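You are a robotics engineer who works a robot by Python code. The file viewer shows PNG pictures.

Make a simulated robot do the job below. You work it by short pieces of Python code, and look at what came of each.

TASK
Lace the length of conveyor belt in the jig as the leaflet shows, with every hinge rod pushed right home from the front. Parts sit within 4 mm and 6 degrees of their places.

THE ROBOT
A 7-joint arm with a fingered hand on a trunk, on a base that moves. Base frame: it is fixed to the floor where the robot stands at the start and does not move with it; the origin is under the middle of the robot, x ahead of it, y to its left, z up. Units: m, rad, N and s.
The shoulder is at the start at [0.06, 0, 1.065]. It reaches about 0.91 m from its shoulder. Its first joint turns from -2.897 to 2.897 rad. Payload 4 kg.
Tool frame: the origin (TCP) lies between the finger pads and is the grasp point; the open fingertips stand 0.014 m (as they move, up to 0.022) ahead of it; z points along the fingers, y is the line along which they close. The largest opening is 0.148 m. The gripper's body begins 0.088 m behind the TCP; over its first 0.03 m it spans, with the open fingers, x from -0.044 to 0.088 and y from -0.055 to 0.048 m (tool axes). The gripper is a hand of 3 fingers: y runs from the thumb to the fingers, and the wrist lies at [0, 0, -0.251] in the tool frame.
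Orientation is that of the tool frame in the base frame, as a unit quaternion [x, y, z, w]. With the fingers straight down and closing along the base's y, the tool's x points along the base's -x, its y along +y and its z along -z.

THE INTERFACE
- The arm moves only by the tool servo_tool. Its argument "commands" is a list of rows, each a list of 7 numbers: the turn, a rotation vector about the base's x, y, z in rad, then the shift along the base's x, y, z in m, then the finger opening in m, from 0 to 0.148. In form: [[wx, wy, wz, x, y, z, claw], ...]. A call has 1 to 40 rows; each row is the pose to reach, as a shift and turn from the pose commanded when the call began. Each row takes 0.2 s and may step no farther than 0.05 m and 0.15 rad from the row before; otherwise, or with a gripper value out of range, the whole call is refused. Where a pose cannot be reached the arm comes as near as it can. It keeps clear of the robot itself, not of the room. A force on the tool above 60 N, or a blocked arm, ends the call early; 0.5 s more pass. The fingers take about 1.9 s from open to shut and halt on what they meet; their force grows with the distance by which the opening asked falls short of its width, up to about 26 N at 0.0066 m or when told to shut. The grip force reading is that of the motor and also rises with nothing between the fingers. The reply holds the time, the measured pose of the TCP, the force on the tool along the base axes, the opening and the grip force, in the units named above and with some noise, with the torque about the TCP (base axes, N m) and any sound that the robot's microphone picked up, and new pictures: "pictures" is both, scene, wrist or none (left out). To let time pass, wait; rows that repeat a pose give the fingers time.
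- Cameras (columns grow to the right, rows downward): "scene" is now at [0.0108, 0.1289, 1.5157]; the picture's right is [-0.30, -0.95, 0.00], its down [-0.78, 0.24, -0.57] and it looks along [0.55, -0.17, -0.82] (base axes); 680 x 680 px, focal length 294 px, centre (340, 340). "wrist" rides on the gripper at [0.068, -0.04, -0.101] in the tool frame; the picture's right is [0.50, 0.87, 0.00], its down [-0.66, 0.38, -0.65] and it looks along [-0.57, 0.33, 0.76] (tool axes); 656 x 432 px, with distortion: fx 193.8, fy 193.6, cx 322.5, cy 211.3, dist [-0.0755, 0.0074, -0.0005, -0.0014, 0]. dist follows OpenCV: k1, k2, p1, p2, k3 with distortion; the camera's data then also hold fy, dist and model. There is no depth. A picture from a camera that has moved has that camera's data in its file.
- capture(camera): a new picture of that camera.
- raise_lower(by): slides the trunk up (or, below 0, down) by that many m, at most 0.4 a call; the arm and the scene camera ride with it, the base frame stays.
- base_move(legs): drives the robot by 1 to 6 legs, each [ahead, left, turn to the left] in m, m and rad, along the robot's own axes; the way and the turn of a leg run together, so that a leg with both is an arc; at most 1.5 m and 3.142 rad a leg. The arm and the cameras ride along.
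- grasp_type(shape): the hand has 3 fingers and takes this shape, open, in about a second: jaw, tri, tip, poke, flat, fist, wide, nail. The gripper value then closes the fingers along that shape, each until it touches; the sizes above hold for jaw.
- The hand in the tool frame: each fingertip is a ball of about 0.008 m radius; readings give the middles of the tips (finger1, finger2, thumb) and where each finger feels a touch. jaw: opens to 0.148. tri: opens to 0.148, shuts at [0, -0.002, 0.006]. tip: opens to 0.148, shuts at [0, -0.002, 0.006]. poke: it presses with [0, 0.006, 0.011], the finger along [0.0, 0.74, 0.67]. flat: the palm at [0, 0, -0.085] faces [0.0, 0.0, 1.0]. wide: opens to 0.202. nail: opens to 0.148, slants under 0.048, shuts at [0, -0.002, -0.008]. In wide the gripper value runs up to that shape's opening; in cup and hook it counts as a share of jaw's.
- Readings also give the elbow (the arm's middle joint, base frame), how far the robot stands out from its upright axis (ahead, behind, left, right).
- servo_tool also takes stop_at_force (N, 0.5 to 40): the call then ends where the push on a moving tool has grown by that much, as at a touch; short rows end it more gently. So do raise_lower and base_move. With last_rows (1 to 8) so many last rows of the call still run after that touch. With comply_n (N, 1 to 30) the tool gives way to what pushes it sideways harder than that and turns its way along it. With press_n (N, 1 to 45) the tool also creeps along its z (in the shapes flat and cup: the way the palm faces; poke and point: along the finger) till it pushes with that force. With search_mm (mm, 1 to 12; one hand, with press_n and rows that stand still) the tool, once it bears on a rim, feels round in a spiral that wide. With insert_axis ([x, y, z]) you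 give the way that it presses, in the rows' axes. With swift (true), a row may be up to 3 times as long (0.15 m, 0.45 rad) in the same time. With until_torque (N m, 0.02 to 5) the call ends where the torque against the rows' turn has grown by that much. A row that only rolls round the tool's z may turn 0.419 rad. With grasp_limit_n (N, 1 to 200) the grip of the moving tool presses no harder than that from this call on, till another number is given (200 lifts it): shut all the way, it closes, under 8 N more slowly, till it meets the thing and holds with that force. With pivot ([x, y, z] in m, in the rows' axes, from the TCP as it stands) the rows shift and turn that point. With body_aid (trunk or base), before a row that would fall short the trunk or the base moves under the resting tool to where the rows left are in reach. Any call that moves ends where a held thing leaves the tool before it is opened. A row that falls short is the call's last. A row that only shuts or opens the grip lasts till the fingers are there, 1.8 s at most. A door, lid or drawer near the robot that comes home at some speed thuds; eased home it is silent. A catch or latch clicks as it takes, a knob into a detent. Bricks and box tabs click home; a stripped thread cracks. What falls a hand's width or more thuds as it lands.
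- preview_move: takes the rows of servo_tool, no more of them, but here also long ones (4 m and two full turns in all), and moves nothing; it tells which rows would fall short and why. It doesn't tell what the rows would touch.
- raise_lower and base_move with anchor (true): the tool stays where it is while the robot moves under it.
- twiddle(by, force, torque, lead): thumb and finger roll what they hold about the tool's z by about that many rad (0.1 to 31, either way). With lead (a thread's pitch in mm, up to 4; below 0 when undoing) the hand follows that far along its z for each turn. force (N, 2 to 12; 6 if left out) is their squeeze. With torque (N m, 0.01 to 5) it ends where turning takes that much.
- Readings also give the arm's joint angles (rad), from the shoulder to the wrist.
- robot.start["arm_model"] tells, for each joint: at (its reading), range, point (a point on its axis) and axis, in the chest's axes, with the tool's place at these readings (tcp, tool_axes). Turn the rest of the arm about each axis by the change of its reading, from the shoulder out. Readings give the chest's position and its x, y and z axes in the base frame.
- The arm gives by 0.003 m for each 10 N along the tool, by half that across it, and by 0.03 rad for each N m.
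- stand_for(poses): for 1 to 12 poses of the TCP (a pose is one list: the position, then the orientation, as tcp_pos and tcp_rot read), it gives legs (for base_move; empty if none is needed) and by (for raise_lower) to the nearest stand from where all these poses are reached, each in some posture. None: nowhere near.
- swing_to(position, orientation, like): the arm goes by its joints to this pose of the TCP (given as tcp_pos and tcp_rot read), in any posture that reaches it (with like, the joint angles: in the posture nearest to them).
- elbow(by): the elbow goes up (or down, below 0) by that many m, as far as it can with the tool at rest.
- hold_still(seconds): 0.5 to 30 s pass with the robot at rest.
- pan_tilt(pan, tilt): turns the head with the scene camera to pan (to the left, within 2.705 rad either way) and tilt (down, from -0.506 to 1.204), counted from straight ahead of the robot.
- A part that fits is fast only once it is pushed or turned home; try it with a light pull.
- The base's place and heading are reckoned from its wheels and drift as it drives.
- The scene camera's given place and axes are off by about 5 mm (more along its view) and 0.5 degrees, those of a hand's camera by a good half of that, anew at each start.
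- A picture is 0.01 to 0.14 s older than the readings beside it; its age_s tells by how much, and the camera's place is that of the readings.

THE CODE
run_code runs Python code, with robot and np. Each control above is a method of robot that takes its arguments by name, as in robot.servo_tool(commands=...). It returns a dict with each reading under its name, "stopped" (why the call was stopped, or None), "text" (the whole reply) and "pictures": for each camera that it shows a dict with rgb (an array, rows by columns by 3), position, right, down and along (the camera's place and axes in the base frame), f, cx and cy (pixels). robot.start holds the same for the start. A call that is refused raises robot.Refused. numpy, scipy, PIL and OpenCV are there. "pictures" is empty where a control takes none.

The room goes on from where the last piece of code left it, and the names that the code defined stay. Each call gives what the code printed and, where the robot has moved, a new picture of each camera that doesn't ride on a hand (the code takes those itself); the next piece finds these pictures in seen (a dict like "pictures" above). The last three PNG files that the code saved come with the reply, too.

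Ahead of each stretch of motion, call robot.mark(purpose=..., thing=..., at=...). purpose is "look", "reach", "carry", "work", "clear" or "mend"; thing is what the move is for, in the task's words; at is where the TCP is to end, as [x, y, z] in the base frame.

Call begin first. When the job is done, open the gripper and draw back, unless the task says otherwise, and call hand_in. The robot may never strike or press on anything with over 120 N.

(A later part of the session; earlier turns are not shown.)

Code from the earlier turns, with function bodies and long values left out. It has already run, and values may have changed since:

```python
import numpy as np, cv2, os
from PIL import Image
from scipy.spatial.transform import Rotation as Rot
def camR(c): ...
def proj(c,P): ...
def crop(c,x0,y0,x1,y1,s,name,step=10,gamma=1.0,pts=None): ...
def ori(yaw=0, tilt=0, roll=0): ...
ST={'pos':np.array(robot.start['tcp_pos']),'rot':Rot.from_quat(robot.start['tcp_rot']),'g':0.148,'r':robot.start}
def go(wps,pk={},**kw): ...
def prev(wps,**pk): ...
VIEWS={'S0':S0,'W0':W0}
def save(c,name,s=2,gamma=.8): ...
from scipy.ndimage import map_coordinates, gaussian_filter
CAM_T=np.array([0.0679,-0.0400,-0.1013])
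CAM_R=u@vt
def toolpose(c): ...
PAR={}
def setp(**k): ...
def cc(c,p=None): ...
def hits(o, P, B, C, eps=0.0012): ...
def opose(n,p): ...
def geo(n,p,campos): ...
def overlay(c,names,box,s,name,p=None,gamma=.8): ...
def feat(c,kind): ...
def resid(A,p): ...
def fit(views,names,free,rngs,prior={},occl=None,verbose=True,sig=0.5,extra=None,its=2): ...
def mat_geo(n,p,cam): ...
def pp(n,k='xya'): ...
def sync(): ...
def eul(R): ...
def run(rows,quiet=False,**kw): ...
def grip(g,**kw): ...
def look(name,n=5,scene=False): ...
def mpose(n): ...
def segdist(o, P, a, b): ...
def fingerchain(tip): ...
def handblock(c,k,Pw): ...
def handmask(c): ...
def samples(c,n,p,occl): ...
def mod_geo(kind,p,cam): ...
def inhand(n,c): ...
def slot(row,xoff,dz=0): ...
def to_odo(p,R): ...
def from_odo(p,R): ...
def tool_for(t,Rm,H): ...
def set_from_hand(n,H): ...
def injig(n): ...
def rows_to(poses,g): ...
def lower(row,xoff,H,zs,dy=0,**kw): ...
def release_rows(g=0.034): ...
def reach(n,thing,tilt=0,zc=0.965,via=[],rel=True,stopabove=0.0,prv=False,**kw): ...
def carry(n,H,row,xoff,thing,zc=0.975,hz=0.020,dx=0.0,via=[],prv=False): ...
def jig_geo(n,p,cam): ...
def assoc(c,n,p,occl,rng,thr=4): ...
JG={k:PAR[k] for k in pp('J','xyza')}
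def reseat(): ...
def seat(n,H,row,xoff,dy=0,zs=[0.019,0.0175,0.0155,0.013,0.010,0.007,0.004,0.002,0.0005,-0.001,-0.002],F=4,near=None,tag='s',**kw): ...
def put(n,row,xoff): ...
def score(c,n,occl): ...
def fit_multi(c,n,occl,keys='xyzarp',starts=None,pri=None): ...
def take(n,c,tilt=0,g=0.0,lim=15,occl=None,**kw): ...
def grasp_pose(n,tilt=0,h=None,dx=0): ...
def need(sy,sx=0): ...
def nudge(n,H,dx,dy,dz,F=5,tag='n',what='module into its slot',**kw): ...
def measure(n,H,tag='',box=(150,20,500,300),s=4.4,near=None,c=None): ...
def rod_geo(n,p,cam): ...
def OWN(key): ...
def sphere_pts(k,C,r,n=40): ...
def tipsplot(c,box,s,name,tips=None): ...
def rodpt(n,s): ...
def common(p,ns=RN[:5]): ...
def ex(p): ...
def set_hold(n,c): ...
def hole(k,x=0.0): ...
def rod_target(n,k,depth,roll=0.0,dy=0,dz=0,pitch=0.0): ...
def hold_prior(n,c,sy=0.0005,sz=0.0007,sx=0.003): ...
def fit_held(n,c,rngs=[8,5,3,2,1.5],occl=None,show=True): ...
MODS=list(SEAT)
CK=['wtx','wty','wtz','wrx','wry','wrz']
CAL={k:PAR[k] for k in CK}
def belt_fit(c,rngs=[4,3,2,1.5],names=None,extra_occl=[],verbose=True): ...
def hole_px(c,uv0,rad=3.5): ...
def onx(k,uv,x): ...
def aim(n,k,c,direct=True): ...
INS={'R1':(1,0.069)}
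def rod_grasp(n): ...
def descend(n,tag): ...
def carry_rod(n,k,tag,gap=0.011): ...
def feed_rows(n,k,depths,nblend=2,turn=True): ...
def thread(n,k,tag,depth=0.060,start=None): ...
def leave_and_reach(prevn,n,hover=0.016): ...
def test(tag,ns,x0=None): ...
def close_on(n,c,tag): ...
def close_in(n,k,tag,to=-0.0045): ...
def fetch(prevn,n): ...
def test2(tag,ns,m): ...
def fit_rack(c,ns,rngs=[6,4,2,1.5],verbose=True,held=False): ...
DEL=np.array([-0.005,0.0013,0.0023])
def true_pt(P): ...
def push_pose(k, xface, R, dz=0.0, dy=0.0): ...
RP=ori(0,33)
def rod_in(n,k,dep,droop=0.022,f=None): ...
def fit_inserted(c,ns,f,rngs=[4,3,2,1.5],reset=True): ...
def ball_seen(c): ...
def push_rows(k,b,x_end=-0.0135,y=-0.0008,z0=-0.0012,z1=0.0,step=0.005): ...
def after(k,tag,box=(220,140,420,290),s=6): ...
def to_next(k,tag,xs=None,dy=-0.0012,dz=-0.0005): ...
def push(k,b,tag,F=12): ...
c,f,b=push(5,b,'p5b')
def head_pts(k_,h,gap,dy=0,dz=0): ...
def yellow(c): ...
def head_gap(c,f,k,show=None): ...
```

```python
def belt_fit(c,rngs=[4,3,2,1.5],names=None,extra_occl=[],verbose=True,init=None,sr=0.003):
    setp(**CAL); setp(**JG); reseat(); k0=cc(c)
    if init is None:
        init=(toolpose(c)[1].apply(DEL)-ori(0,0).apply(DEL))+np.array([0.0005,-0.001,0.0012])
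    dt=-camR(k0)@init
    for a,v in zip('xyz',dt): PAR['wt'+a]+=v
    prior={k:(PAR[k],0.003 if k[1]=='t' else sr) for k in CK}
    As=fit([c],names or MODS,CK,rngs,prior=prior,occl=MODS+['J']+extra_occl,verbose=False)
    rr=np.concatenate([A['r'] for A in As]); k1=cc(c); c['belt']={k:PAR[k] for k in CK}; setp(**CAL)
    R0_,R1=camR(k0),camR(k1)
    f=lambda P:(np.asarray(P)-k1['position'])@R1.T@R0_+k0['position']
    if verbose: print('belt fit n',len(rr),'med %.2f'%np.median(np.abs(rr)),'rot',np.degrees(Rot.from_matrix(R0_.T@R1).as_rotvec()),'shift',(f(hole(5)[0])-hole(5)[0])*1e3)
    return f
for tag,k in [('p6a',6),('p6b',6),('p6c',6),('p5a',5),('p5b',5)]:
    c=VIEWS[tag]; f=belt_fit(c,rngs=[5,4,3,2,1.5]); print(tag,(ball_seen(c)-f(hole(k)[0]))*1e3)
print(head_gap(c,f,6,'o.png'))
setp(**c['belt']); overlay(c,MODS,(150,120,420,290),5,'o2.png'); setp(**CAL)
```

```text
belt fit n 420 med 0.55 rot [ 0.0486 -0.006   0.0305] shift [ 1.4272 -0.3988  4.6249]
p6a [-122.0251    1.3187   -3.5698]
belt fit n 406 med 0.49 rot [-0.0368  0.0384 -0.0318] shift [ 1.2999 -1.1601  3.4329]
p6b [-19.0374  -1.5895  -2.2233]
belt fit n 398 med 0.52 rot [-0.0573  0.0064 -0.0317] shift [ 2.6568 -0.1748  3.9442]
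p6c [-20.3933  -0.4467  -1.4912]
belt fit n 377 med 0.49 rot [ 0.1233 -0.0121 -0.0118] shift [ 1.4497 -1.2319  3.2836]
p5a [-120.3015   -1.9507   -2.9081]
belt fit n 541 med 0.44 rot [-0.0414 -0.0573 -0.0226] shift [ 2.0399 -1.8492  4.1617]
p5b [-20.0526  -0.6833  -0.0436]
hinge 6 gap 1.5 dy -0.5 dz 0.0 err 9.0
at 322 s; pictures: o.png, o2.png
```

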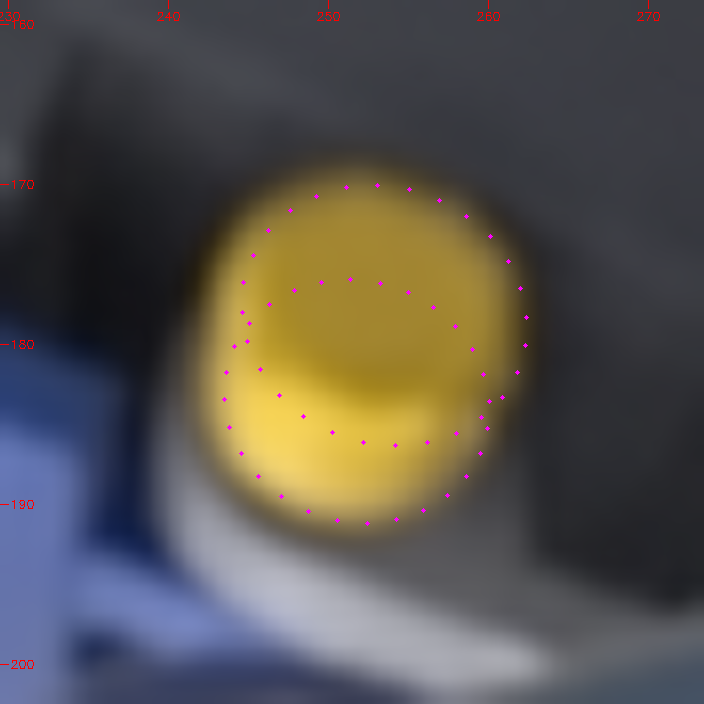

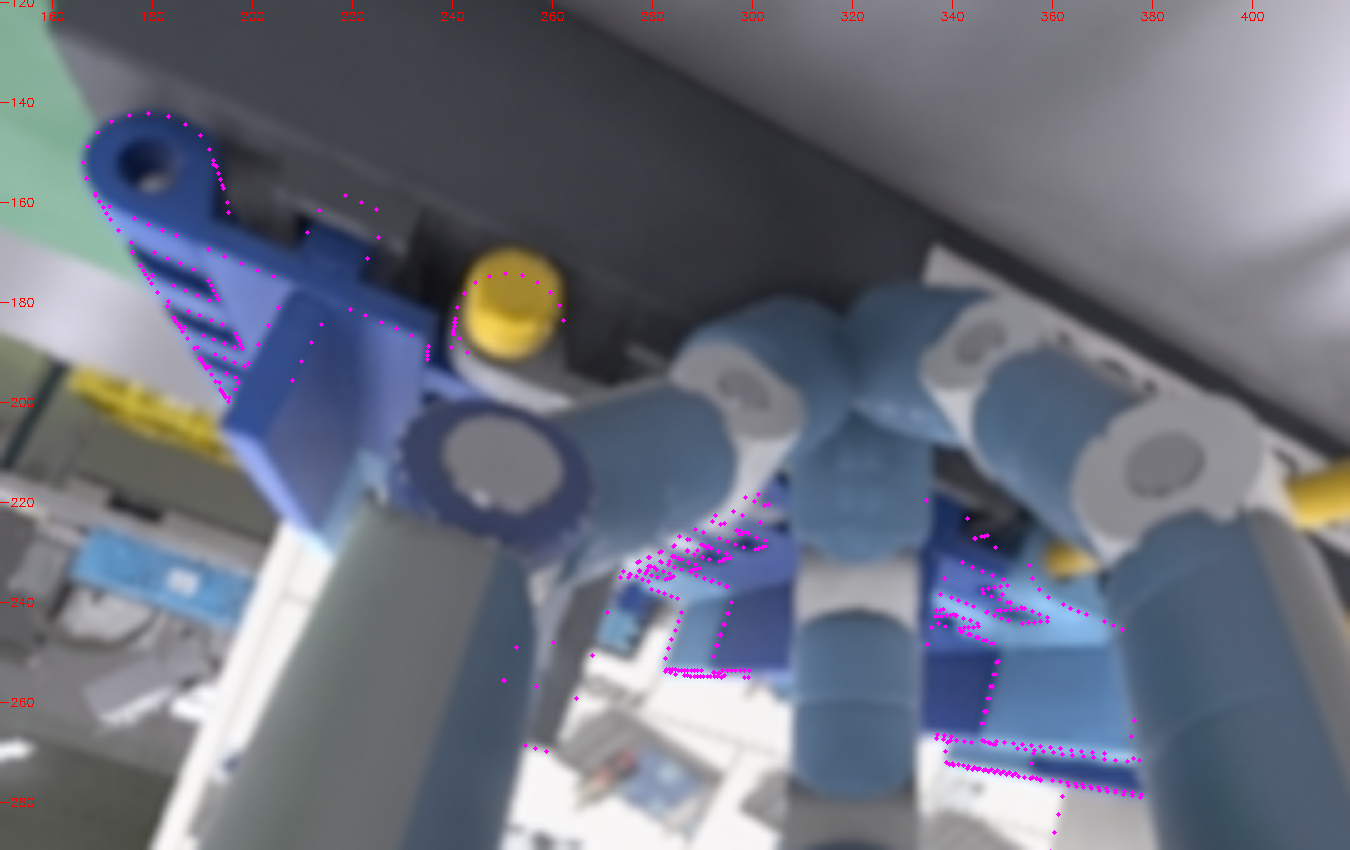

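```python
def after(k,tag,box=(220,140,420,290),s=6):
    c=look(tag,6,scene=True); f=belt_fit(c,rngs=[5,4,3,2,1.5]); b=ball_seen(c)-f(hole(k)[0]); print('ball rel. hole',b*1e3,'tips',c['tips'][1]*1e3,'ball x %.4f'%(toolpose(c)[0]+toolpose(c)[1].apply(c['tips'][1]))[0])
    crop(c,*box,s,'o.png',gamma=.8); return c,f,b
def push_rows(k,b,x_end=-0.0135,y=-0.0008,z0=-0.0022,z1=-0.0008,step=0.005):
    n=int(np.ceil((x_end-b[0])/step)); xs=np.linspace(b[0],x_end,n+1)[1:]; rows=[]
    for i,x in enumerate(xs):
        a=min(1,(i+1)/2); z=np.interp(x,[-0.11,-0.03],[z0,z1])
        rows.append([0,0,0,x-b[0],a*(y-b[1]),a*(z-b[2]),0.0])
    return rows
def push(k,b,tag,F=13):
    rows=push_rows(k,b,x_end=-0.022); l=np.array(rows[-1])
    for d in (0.003,0.0055,0.0075,0.0095,0.0115,0.0135):
        q=l.copy(); q[3]+=d; rows.append(q.tolist())
    robot.mark(purpose='work',thing='hinge rod %d'%k,at=[float(v) for v in ST['pos']+l[3:6]+[0.004,0,0]])
    r=run(rows,stop_at_force=F); print(len(rows),'rows')
    c,f,b=after(k,tag,box=(20,50,420,290),s=3)
    for j in range(k+1,7): print(head_gap(c,f,j))
    return c,f,b
c,f,b=to_next(4,'p4a',dy=-0.001,dz=0.0005)
if abs(b[1]+0.0008)<0.004 and abs(b[2]+0.002)<0.004: c,f,b=push(4,b,'p4b')
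```

```text
t 324.1 pos [ 0.3725 -0.104   0.9   ] ypr [-0.21 -0.14 33.18] err [ 2.1 -0.9 -1.1] F [-0.8, -0.5, -0.7] T [0.0, 0.0, -0.06] w 0.0 gf 8.5 stop None
belt fit n 508 med 0.64 rot [ 0.1823  0.024  -0.0508] shift [ 2.1064 -1.381   4.0318]
ball rel. hole [-123.6637   -0.729    -2.026 ] tips [-4.2  4.2  4.9] ball x 0.3787
t 330.8 pos [ 0.4783 -0.1011  0.9025] ypr [-0.05 -0.03 32.92] err [0. 0. 0.] F [-7.3, -0.3, 0.6] T [0.03, 0.01, 0.0] w 0.0 gf 8.0 stop stopped in row 27: the force on the tool changed by as much as was asked; the commanded pose now lies on the row's line, as far along as the tool got
   | stopped in row 27: the force on the tool changed by as much as was asked; the commanded pose now lies on the row's line, as far along as the tool got
27 rows
belt fit n 633 med 0.50 rot [ 0.1139 -0.1696  0.0159] shift [ 2.2696 -0.1688  4.546 ]
ball rel. hole [-19.9476   1.1351  -0.4792] tips [-2.3  4.1  4.3] ball x 0.4826
hinge 5 gap 2.5 dy 0.0 dz 0.0 err 4.8
hinge 6 gap 1.0 dy 0.0 dz 0.0 err 12.6
at 331 s; pictures: scene, o.png
```

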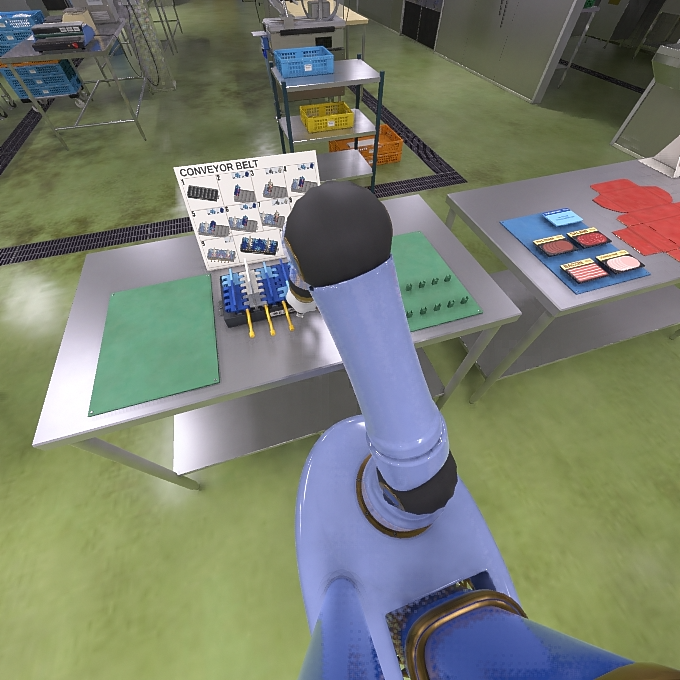

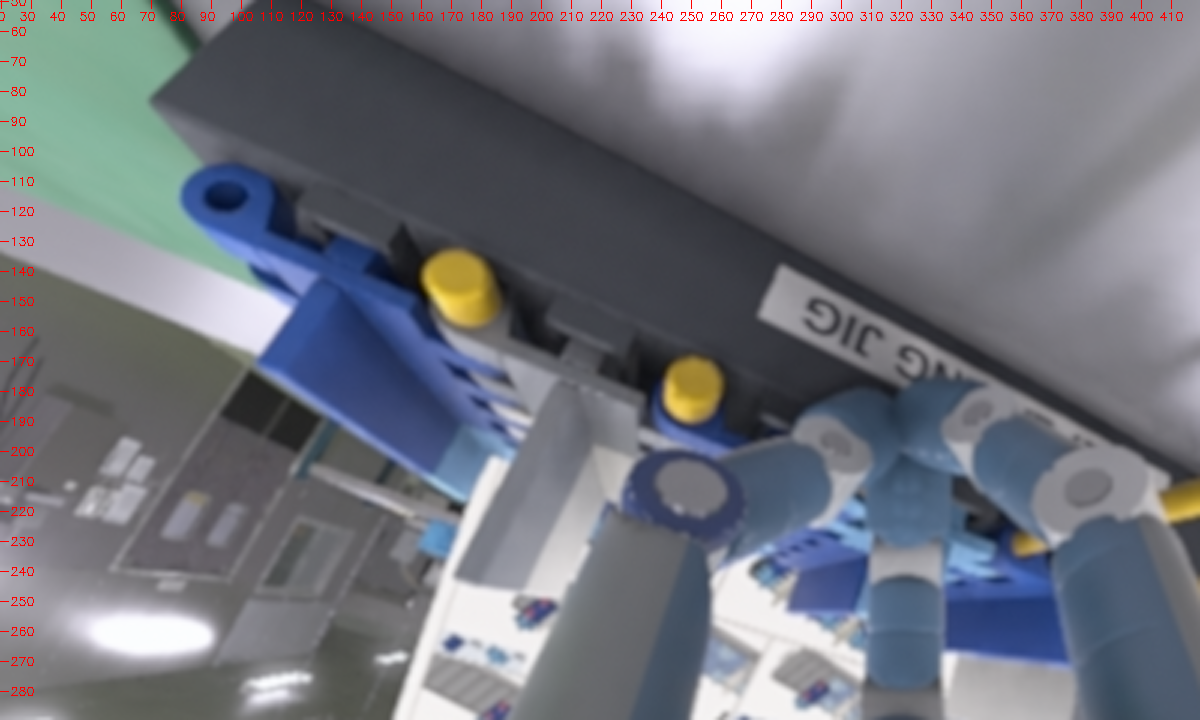

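```python
c,f,b=to_next(3,'p3a',dy=-0.001,dz=0.0005)
if abs(b[1]+0.0008)<0.004 and abs(b[2]+0.002)<0.004: c,f,b=push(3,b,'p3b')
crop(c,50,80,280,210,6,'o2.png',gamma=.7)
```

```text
t 332.8 pos [ 0.3724 -0.0524  0.8998] ypr [-0.44  0.11 33.39] err [ 2.  -0.  -1.3] F [0.2, 0.2, -0.4] T [-0.03, -0.04, 0.03] w 0.0 gf 8.1 stop None
belt fit n 648 med 0.55 rot [ 0.125   0.033  -0.0069] shift [ 2.9487 -0.4026  3.5819]
ball rel. hole [-125.0371   -0.779    -1.749 ] tips [-3.8  4.3  4.6] ball x 0.3782
t 338.6 pos [ 0.4799 -0.0522  0.9018] ypr [-0.18  0.27 33.14] err [0. 0. 0.] F [-6.7, 0.6, 0.3] T [-0.03, -0.02, 0.04] w 0.0 gf 8.3 stop stopped in row 27: the force on the tool changed by as much as was asked; the commanded pose now lies on the row's line, as far along as the tool got
   | stopped in row 27: the force on the tool changed by as much as was asked; the commanded pose now lies on the row's line, as far along as the tool got
27 rows
belt fit n 672 med 0.48 rot [ 0.0459 -0.0322 -0.0037] shift [ 2.593  -0.1776  3.6103]
ball rel. hole [-19.8262   0.1273  -1.4134] tips [-0.7  5.   4.7] ball x 0.4830
hinge 4 gap 0.0 dy -0.5 dz -1.0 err 4.4
hinge 5 gap -0.5 dy 0.0 dz -1.0 err 10.9
hinge 6 gap 0.0 dy 0.0 dz -0.5 err 11.9
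at 339 s; pictures: scene, o.png, o2.png
```

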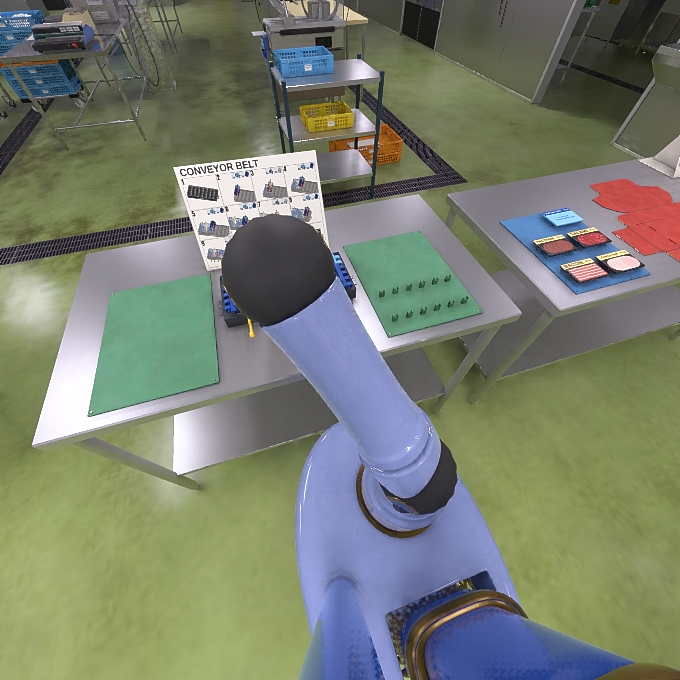

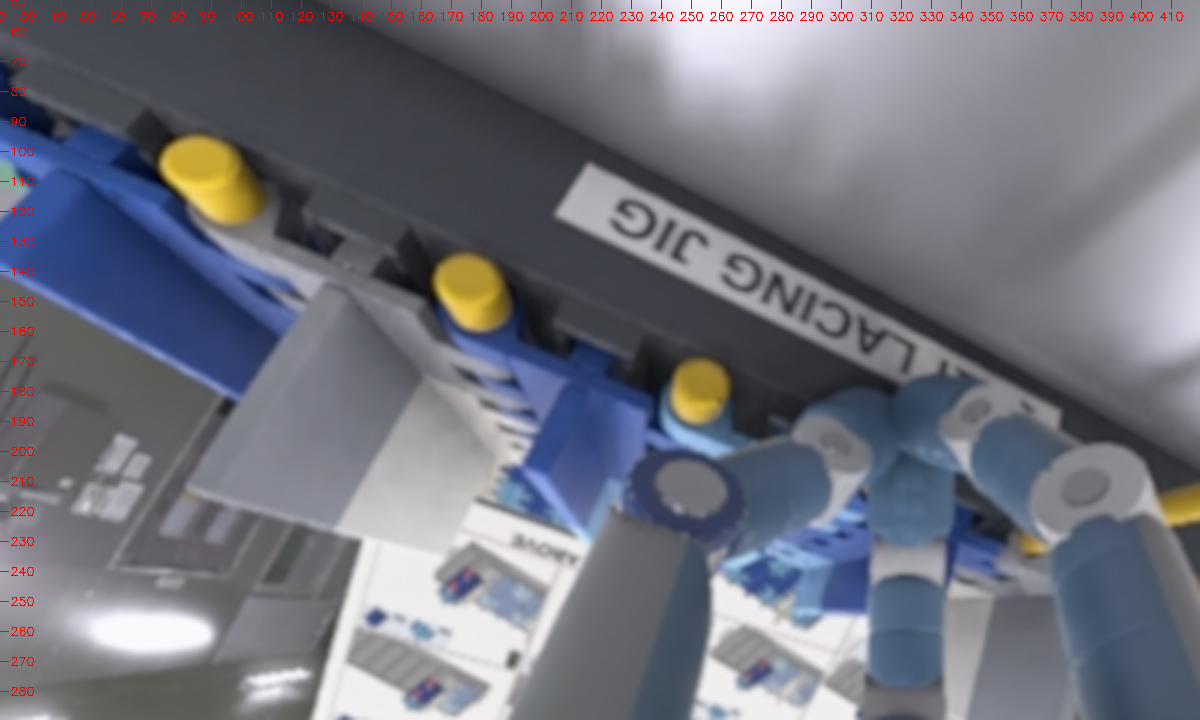

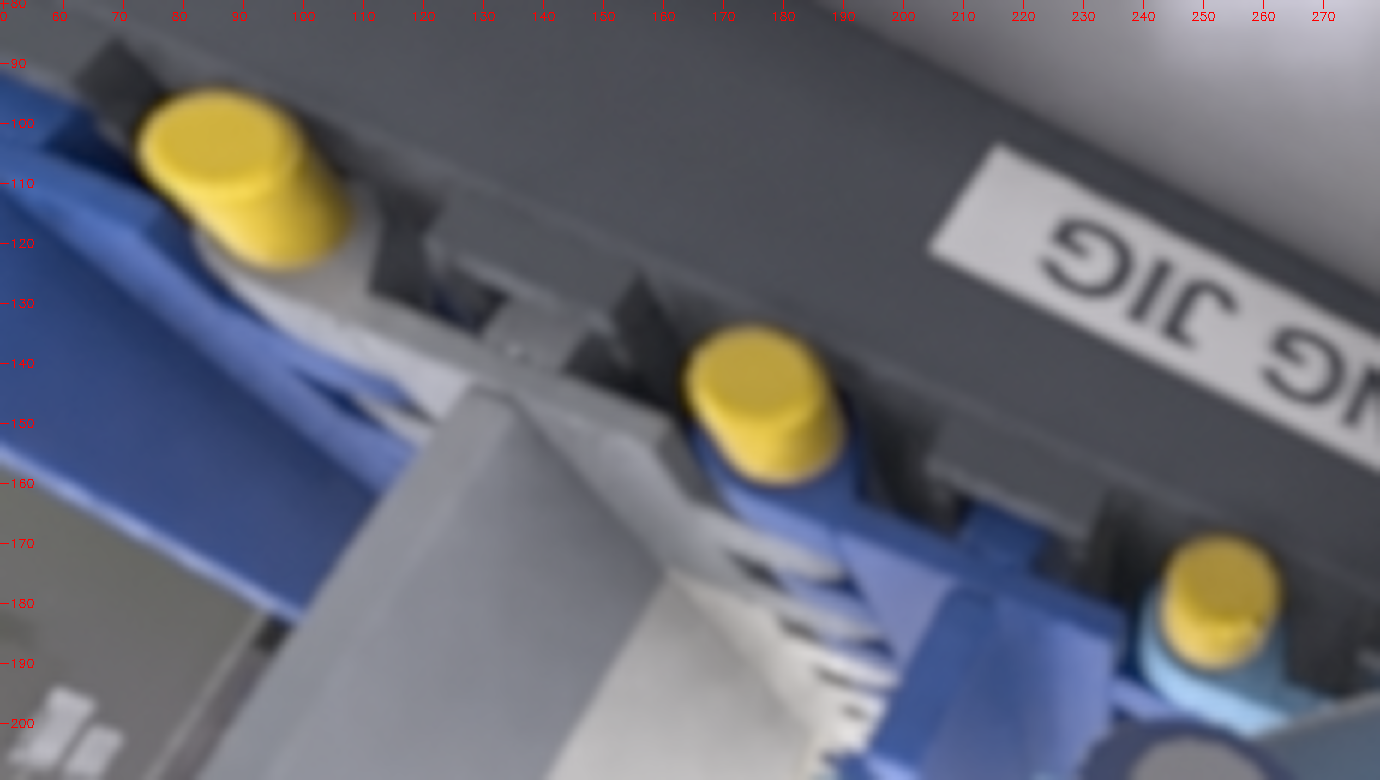

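```python
B2=np.array([-0.0038,0.0043,0.0046])
c,f,b=to_next(2,'p2a',dy=-0.001,dz=0.0005)
if abs(b[1]+0.0008)<0.004 and abs(b[2]+0.002)<0.004: c,f,b=push(2,b,'p2b')
```

```text
t 340.7 pos [ 0.371  -0.0013  0.9016] ypr [-0.21 -0.2  33.52] err [-0.7  0.4  0.2] F [-1.2, -0.5, -0.4] T [0.03, -0.02, 0.0] w 0.0 gf 7.7 stop None
belt fit n 696 med 0.41 rot [-0.0302  0.0411  0.0399] shift [2.0755 0.2467 3.6905]
ball rel. hole [-127.1369   -0.1074   -0.5397] tips [-2.   5.3  4.4] ball x 0.3751
t 346.6 pos [ 0.4804 -0.0026  0.9008] ypr [-0.06 -0.21 33.19] err [0. 0. 0.] F [-7.1, -0.6, 2.0] T [0.01, -0.04, 0.06] w 0.0 gf 8.0 stop stopped in row 27: the force on the tool changed by as much as was asked; the commanded pose now lies on the row's line, as far along as the tool got
   | stopped in row 27: the force on the tool changed by as much as was asked; the commanded pose now lies on the row's line, as far along as the tool got
28 rows
belt fit n 697 med 0.40 rot [ 0.029  -0.0687  0.0046] shift [ 1.4013 -0.0197  3.4032]
ball rel. hole [-18.6898  -1.7945  -0.9173] tips [-0.9  4.4  3.3] ball x 0.4830
hinge 3 gap 2.0 dy -0.5 dz 0.0 err 13.2
hinge 4 gap -0.5 dy -0.5 dz -1.0 err 15.5
hinge 5 gap -1.5 dy -0.5 dz -1.0 err 22.7
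None
at 347 s; pictures: scene, o.png
```

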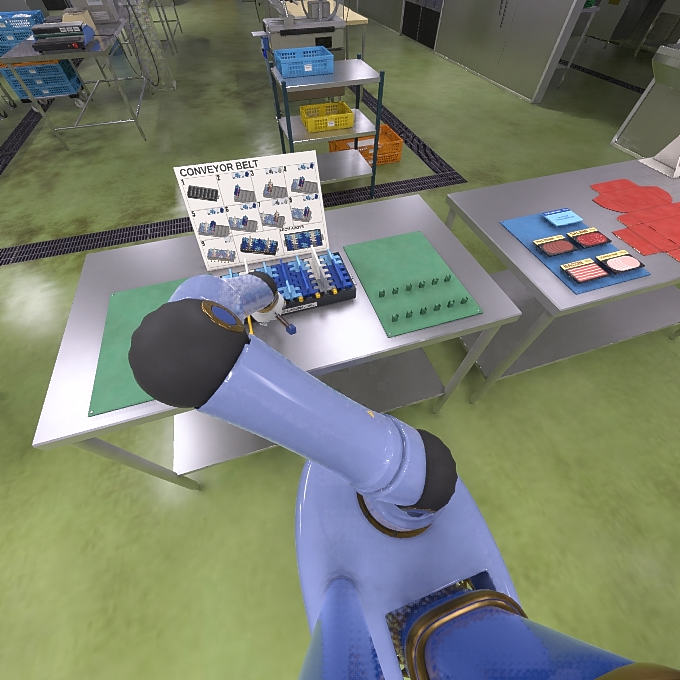

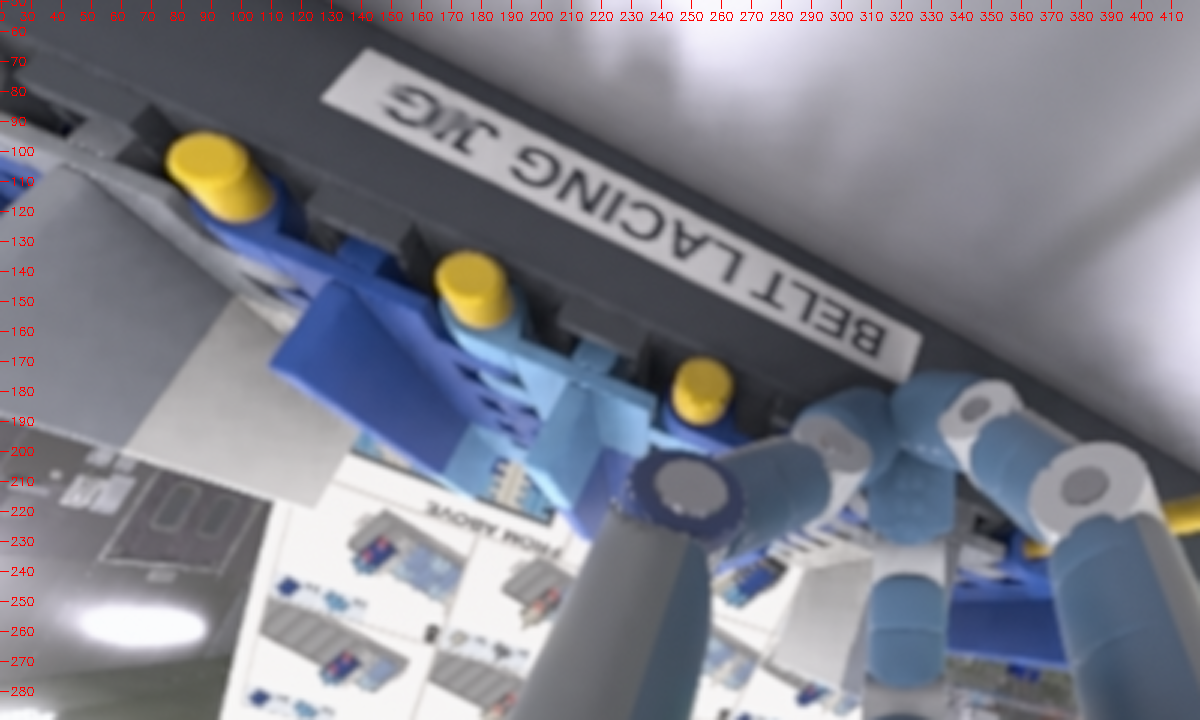

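```python
print([l for l in ST['r']['text'].split('\n') if l.startswith(('elbow','joint angles','stands'))])
B2=np.array([-0.0022,0.005,0.0042])
ps,Rs=push_pose(1,-0.105,RP); pe,_=push_pose(1,-0.0115,RP)
prev([(np.array([ps[0]-0.012,ST['pos'][1]+0.004,ps[2]]),Rs,0.0),(ps,Rs,0.0),(pe,Rs,0.0)])
# the way back must clear the head of rod 1, which stands 9 cm out
c,f,b=to_next(1,'p1a',dy=-0.001,dz=0.0)
print([l for l in ST['r']['text'].split('\n') if l.startswith(('elbow','joint angles','stands'))])
if abs(b[1]+0.0008)<0.004 and abs(b[2]+0.002)<0.004: c,f,b=push(1,b,'p1b')
print([l for l in ST['r']['text'].split('\n') if l.startswith(('elbow','joint angles','stands'))])
```

```text
['joint angles: [-1.178, 0.744, -1.0, 2.007, 1.314, 0.351, -2.274]', 'elbow: [0.0832, 0.0505, 1.3004]', 'stands out: [0.6, 0.332, 0.319, 0.274]']
9 rows; every row is in reach
fingertips at the last pose, as now bent (base frame): [[0.475, 0.05, 0.891], [0.481, 0.052, 0.899], [0.482, 0.041, 0.896]]
t 348.5 pos [0.386  0.0488 0.9013] ypr [-0.2  -0.19 33.19] err [ 2.5  0.3 -0.2] F [-0.4, 0.0, 0.3] T [-0.01, -0.03, -0.01] w 0.0 gf 7.8 stop None
belt fit n 728 med 0.54 rot [ 0.0747  0.0082 -0.0759] shift [ 2.6932 -0.336   3.6623]
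ball rel. hole [-113.8581   -0.654    -0.5294] tips [-1.8  4.9  3.4] ball x 0.3894
['joint angles: [-1.574, 0.7, -1.138, 2.215, 1.262, 0.272, -2.053]', 'elbow: [-0.006, 0.0689, 1.3147]', 'stands out: [0.507, 0.332, 0.319, 0.274]']
t 354.0 pos [0.4828 0.0487 0.9029] ypr [ 0.13 -0.07 33.07] err [0. 0. 0.] F [-4.8, 0.2, 2.6] T [0.03, -0.05, 0.04] w 0.0 gf 7.9 stop stopped in row 25: the force on the tool changed by as much as was asked; the commanded pose now lies on the row's line, as far along as the tool got
   | stopped in row 25: the force on the tool changed by as much as was asked; the commanded pose now lies on the row's line, as far along as the tool got
25 rows
belt fit n 761 med 0.47 rot [-0.0241 -0.1121 -0.0504] shift [ 3.6224 -0.4093  3.8511]
ball rel. hole [-20.6872  -1.6977  -0.0214] tips [1.2 3.6 3. ] ball x 0.4834
hinge 2 gap 2.0 dy -0.5 dz 0.0 err 10.3
hinge 3 gap -0.5 dy -0.5 dz -1.0 err 11.9
hinge 4 gap -0.5 dy -0.5 dz -1.0 err 21.8
None
None
['joint angles: [-1.297, 0.857, -1.079, 1.911, 1.222, 0.435, -2.033]', 'elbow: [0.066, 0.0818, 1.2758]', 'stands out: [0.601, 0.332, 0.322, 0.274]']
at 354 s; pictures: scene, o.png
```

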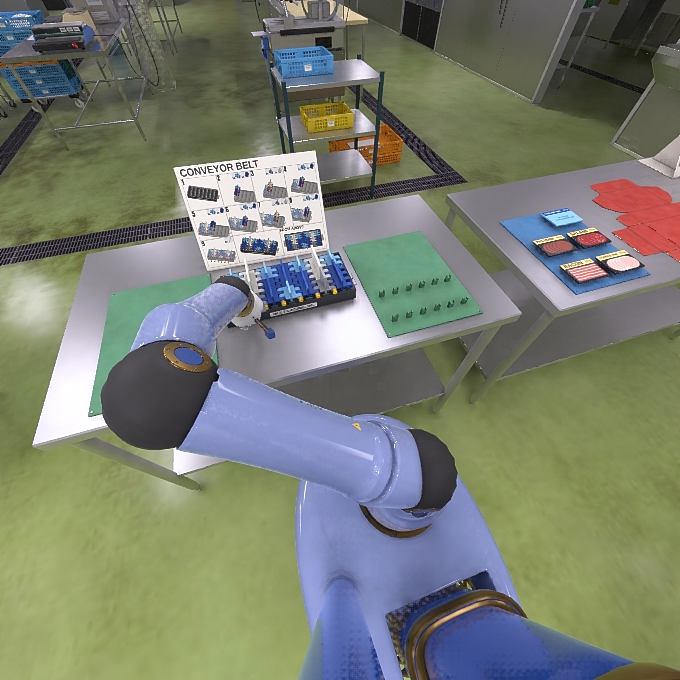

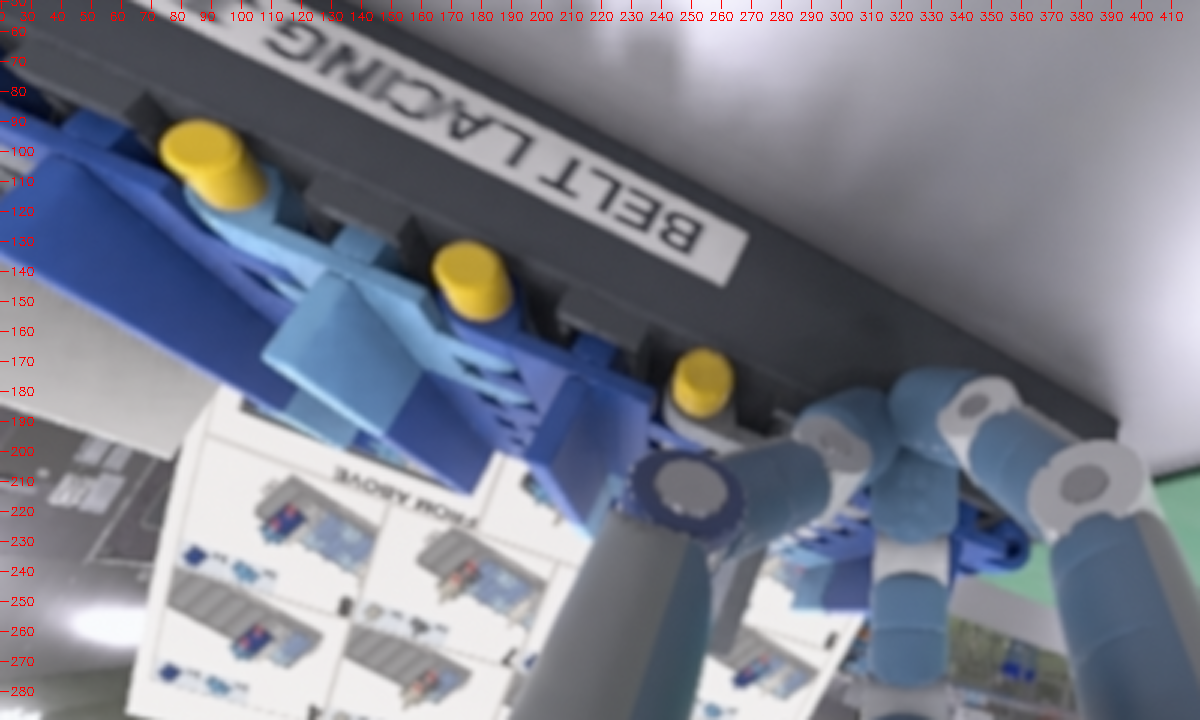

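```python
def fake(p,R,c0):
    Rt=R.as_matrix(); d=dict(c0); d['position']=p+Rt@CAM_T; Rc=CAM_R@Rt.T; d['right'],d['down'],d['along']=Rc; return d
c0=VIEWS['p1b']
for p,R in [(np.array([0.46,0.13,0.95]),ori(0,20)),(np.array([0.47,0.15,0.96]),ori(0,15)),(np.array([0.45,0.16,0.99]),ori(0,15)),(np.array([0.42,0.17,1.03]),ori(0,15))]:
    k_=cc(fake(p,R,c0)); out=[]
    for j in (1,2,3):
        h=hole(j)[0]; uv=proj(k_,np.array([h,h-[0.001,0,0]])); out.append((np.round(uv[0]),round(float(np.linalg.norm(uv[1]-uv[0])),2)))
    print(p,out)
p0=ST['pos'].copy()
prev([(p0+[-0.03,0,0.003],None,0.0),(np.array([0.45,0.14,0.95]),ori(0,20),0.05),(np.array([0.38,0.17,1.06]),ori(0,10),0.10)])
```

```text
[0.46 0.13 0.95] [(array([235., 140.]), 0.78), (array([175., 112.]), 0.96), (array([110.,  81.]), 1.22)]
[0.47 0.15 0.96] [(array([216., 121.]), 0.94), (array([154.,  91.]), 1.12), (array([88., 59.]), 1.42)]
[0.45 0.16 0.99] [(array([218., 116.]), 0.81), (array([166.,  91.]), 0.94), (array([111.,  64.]), 1.12)]
[0.42 0.17 1.03] [(array([222., 115.]), 0.67), (array([180.,  95.]), 0.75), (array([136.,  73.]), 0.85)]
10 rows; every row is in reach
fingertips at the last pose, as now bent (base frame): [[0.371, 0.17, 1.049], [0.379, 0.173, 1.056], [0.381, 0.162, 1.052]]
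at 354 s; pictures: scene
```

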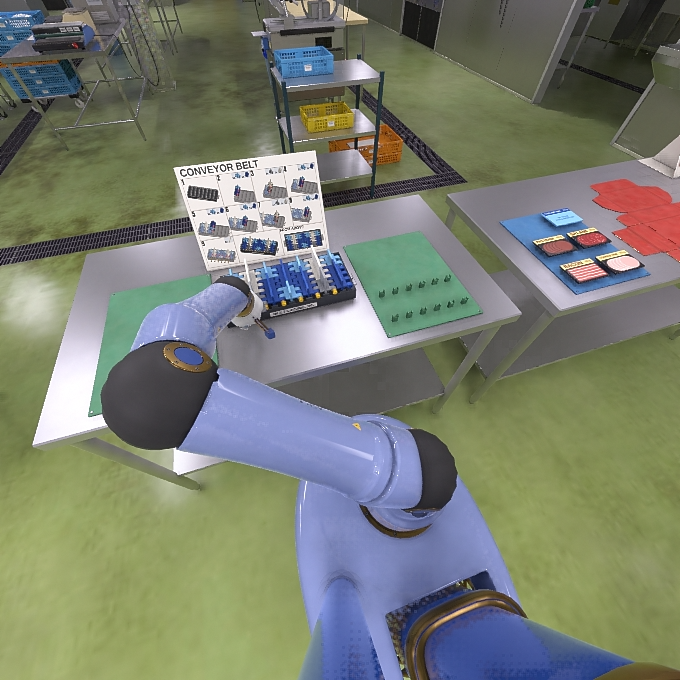

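```python
robot.mark(purpose='clear',thing='laced belt',at=[0.44,0.16,0.99])
r=go([(p0+[-0.035,0,0.003],None,0.0),(np.array([0.44,0.16,0.99]),ori(0,15),0.06)],pk=dict(vmax=0.035,acc=0.010,blend=0.02))
c=look('fin1',8,scene=True); f=belt_fit(c,rngs=[5,4,3,2,1.5])
for j in range(1,7): print(head_gap(c,f,j))
save(c,'w.png'); crop(c,80,30,260,150,7,'o.png',gamma=.75,step=20)
crop(VIEWS['Sfin1'],205,235,365,335,8,'s2.png',step=20)
```

```text
t 356.2 pos [0.44   0.1602 0.9871] ypr [-0.63 -0.2  15.37] err [ 0.   0.2 -2.9] F [-0.4, -0.3, -0.8] T [0.01, 0.02, 0.02] w 0.0562 gf 0.1 stop None
belt fit n 839 med 0.30 rot [ 0.0525 -0.1303 -0.0133] shift [ 4.4072 -0.0654  0.422 ]
hinge 1 gap 0.5 dy 0.0 dz 0.0 err 7.4
hinge 2 gap 0.0 dy -0.5 dz 0.0 err 8.6
hinge 3 gap 0.5 dy 0.0 dz 0.0 err 10.8
hinge 4 gap 0.5 dy 0.5 dz 0.0 err 15.5
None
None
at 356 s; pictures: scene, w.png, o.png, s2.png
```

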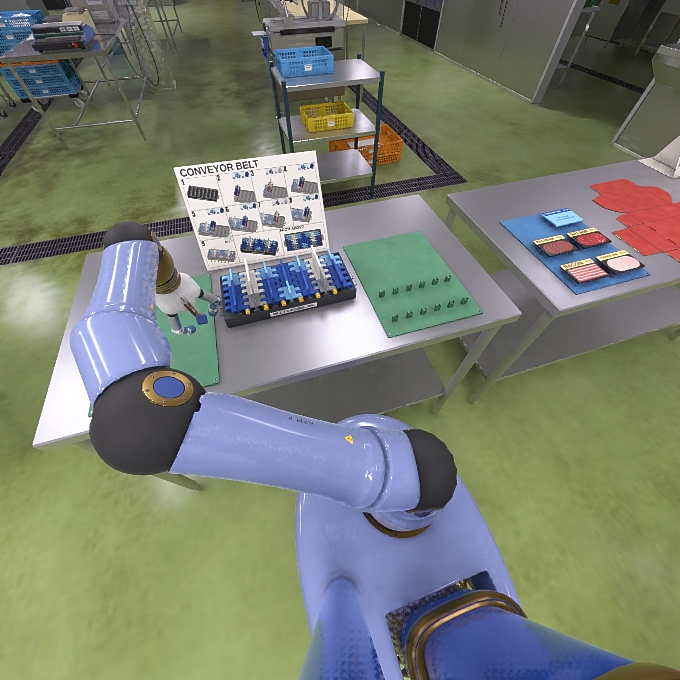

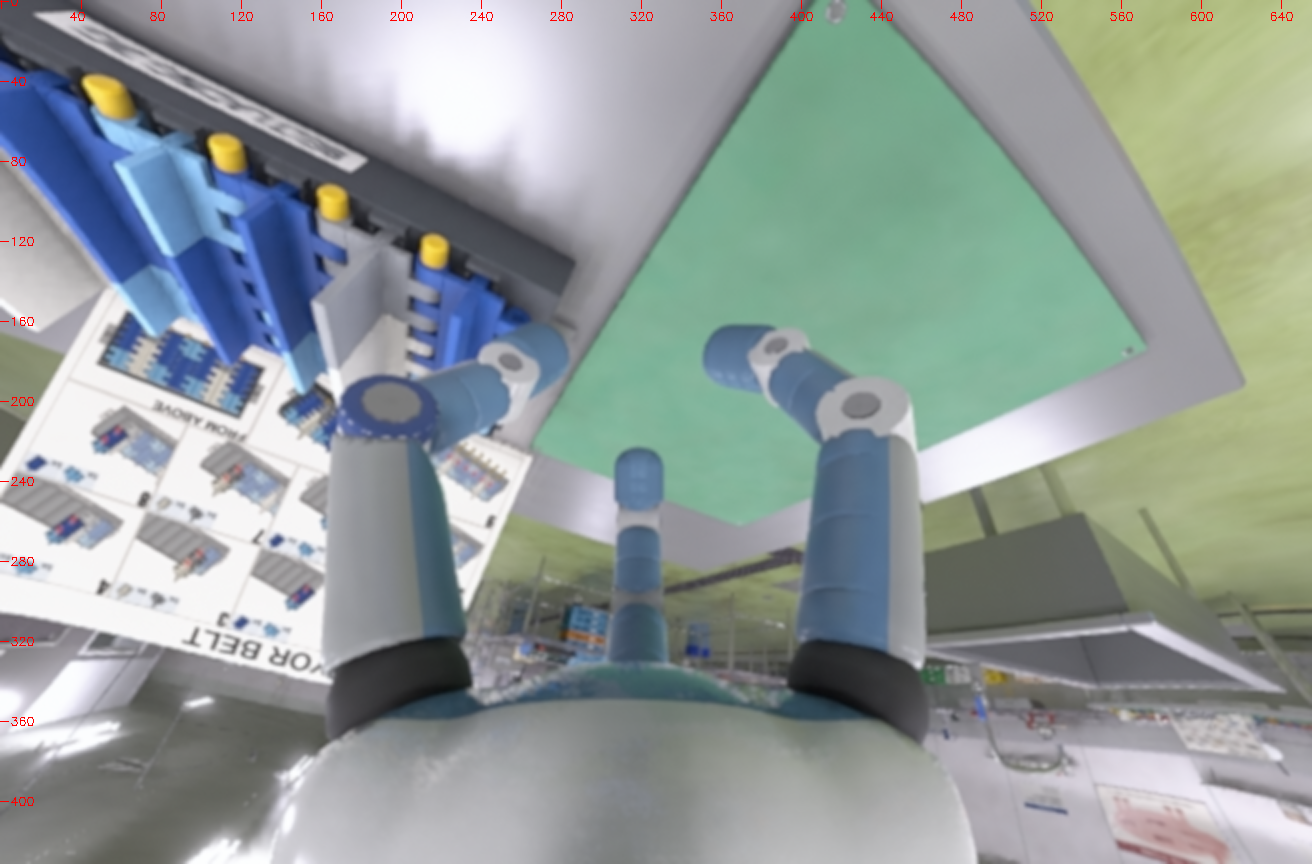

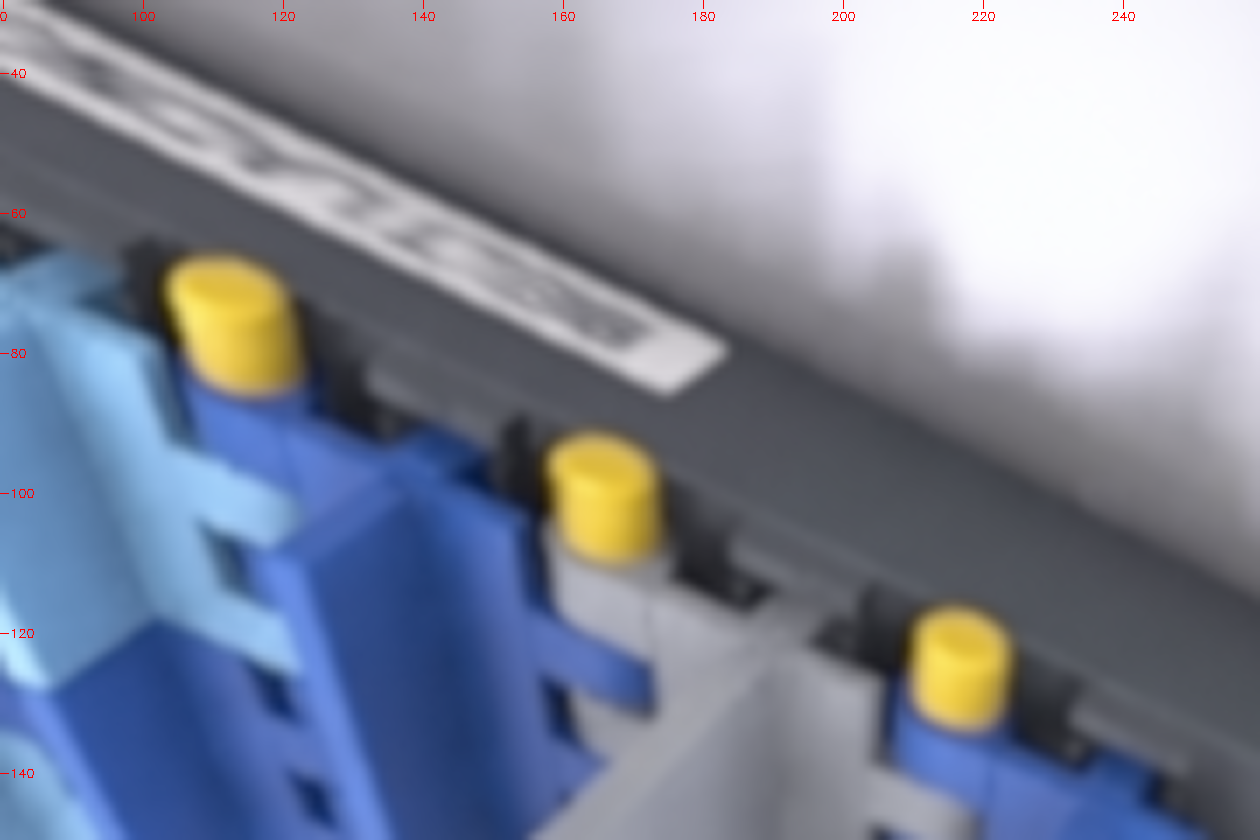

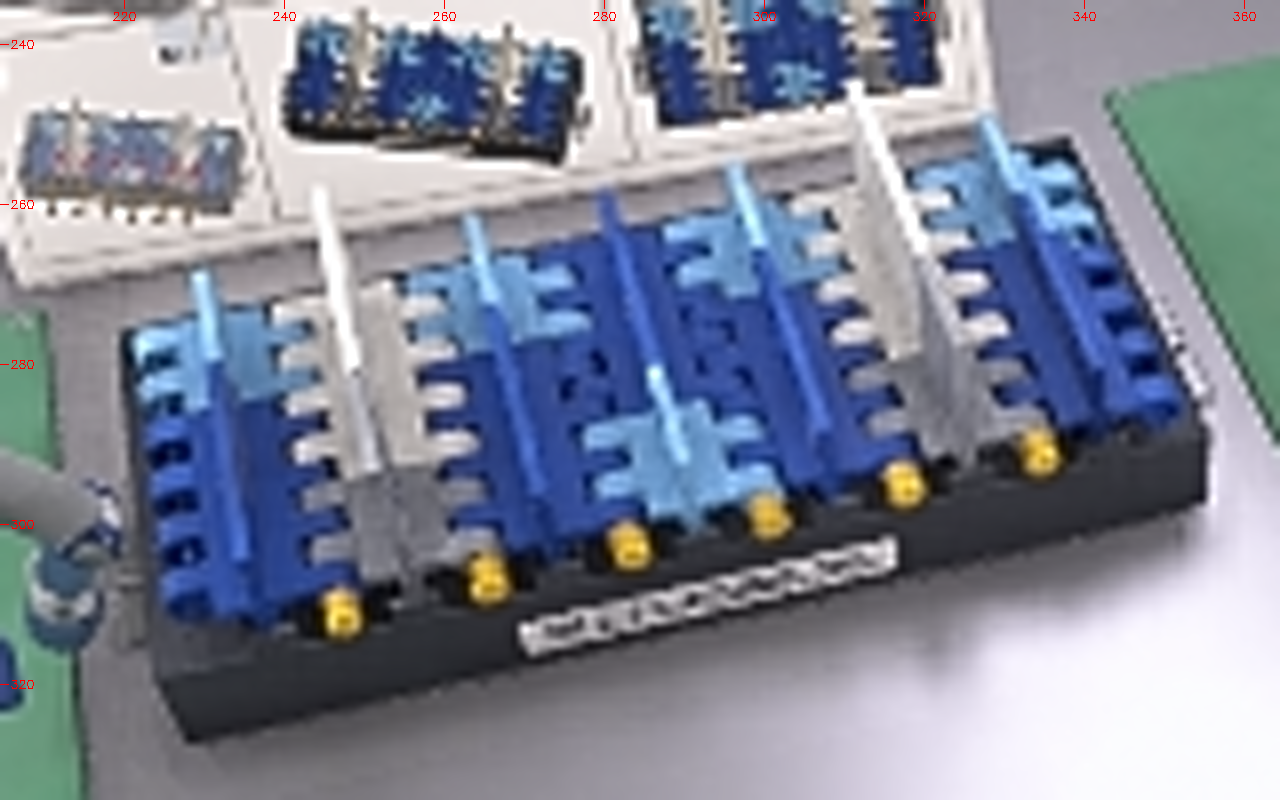

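```python
robot.mark(purpose='clear',thing='laced belt',at=[0.38,0.19,1.08])
r=go([(np.array([0.38,0.19,1.08]),ori(0,12),0.12)],pk=dict(vmax=0.035,acc=0.012))
c=look('fin2',8,scene=True)
im=np.clip(VIEWS['fin1']['rgb'],0,255)[130:240,30:190]; im=cv2.resize(im,None,fx=8,fy=8,interpolation=cv2.INTER_CUBIC)[::-1,::-1]
Image.fromarray(np.clip(im,0,255).astype(np.uint8)).save('o.png')
crop(VIEWS['Sfin2'],165,140,375,335,6,'s2.png',step=20)
```

```text
t 358.0 pos [0.3805 0.1896 1.0816] ypr [ 0.3   0.05 11.75] err [ 0.5 -0.2 -1.3] F [-0.1, 0.9, 0.2] T [0.02, -0.04, 0.03] w 0.1112 gf 0.1 stop None
at 358 s; pictures: scene, o.png, s2.png
```

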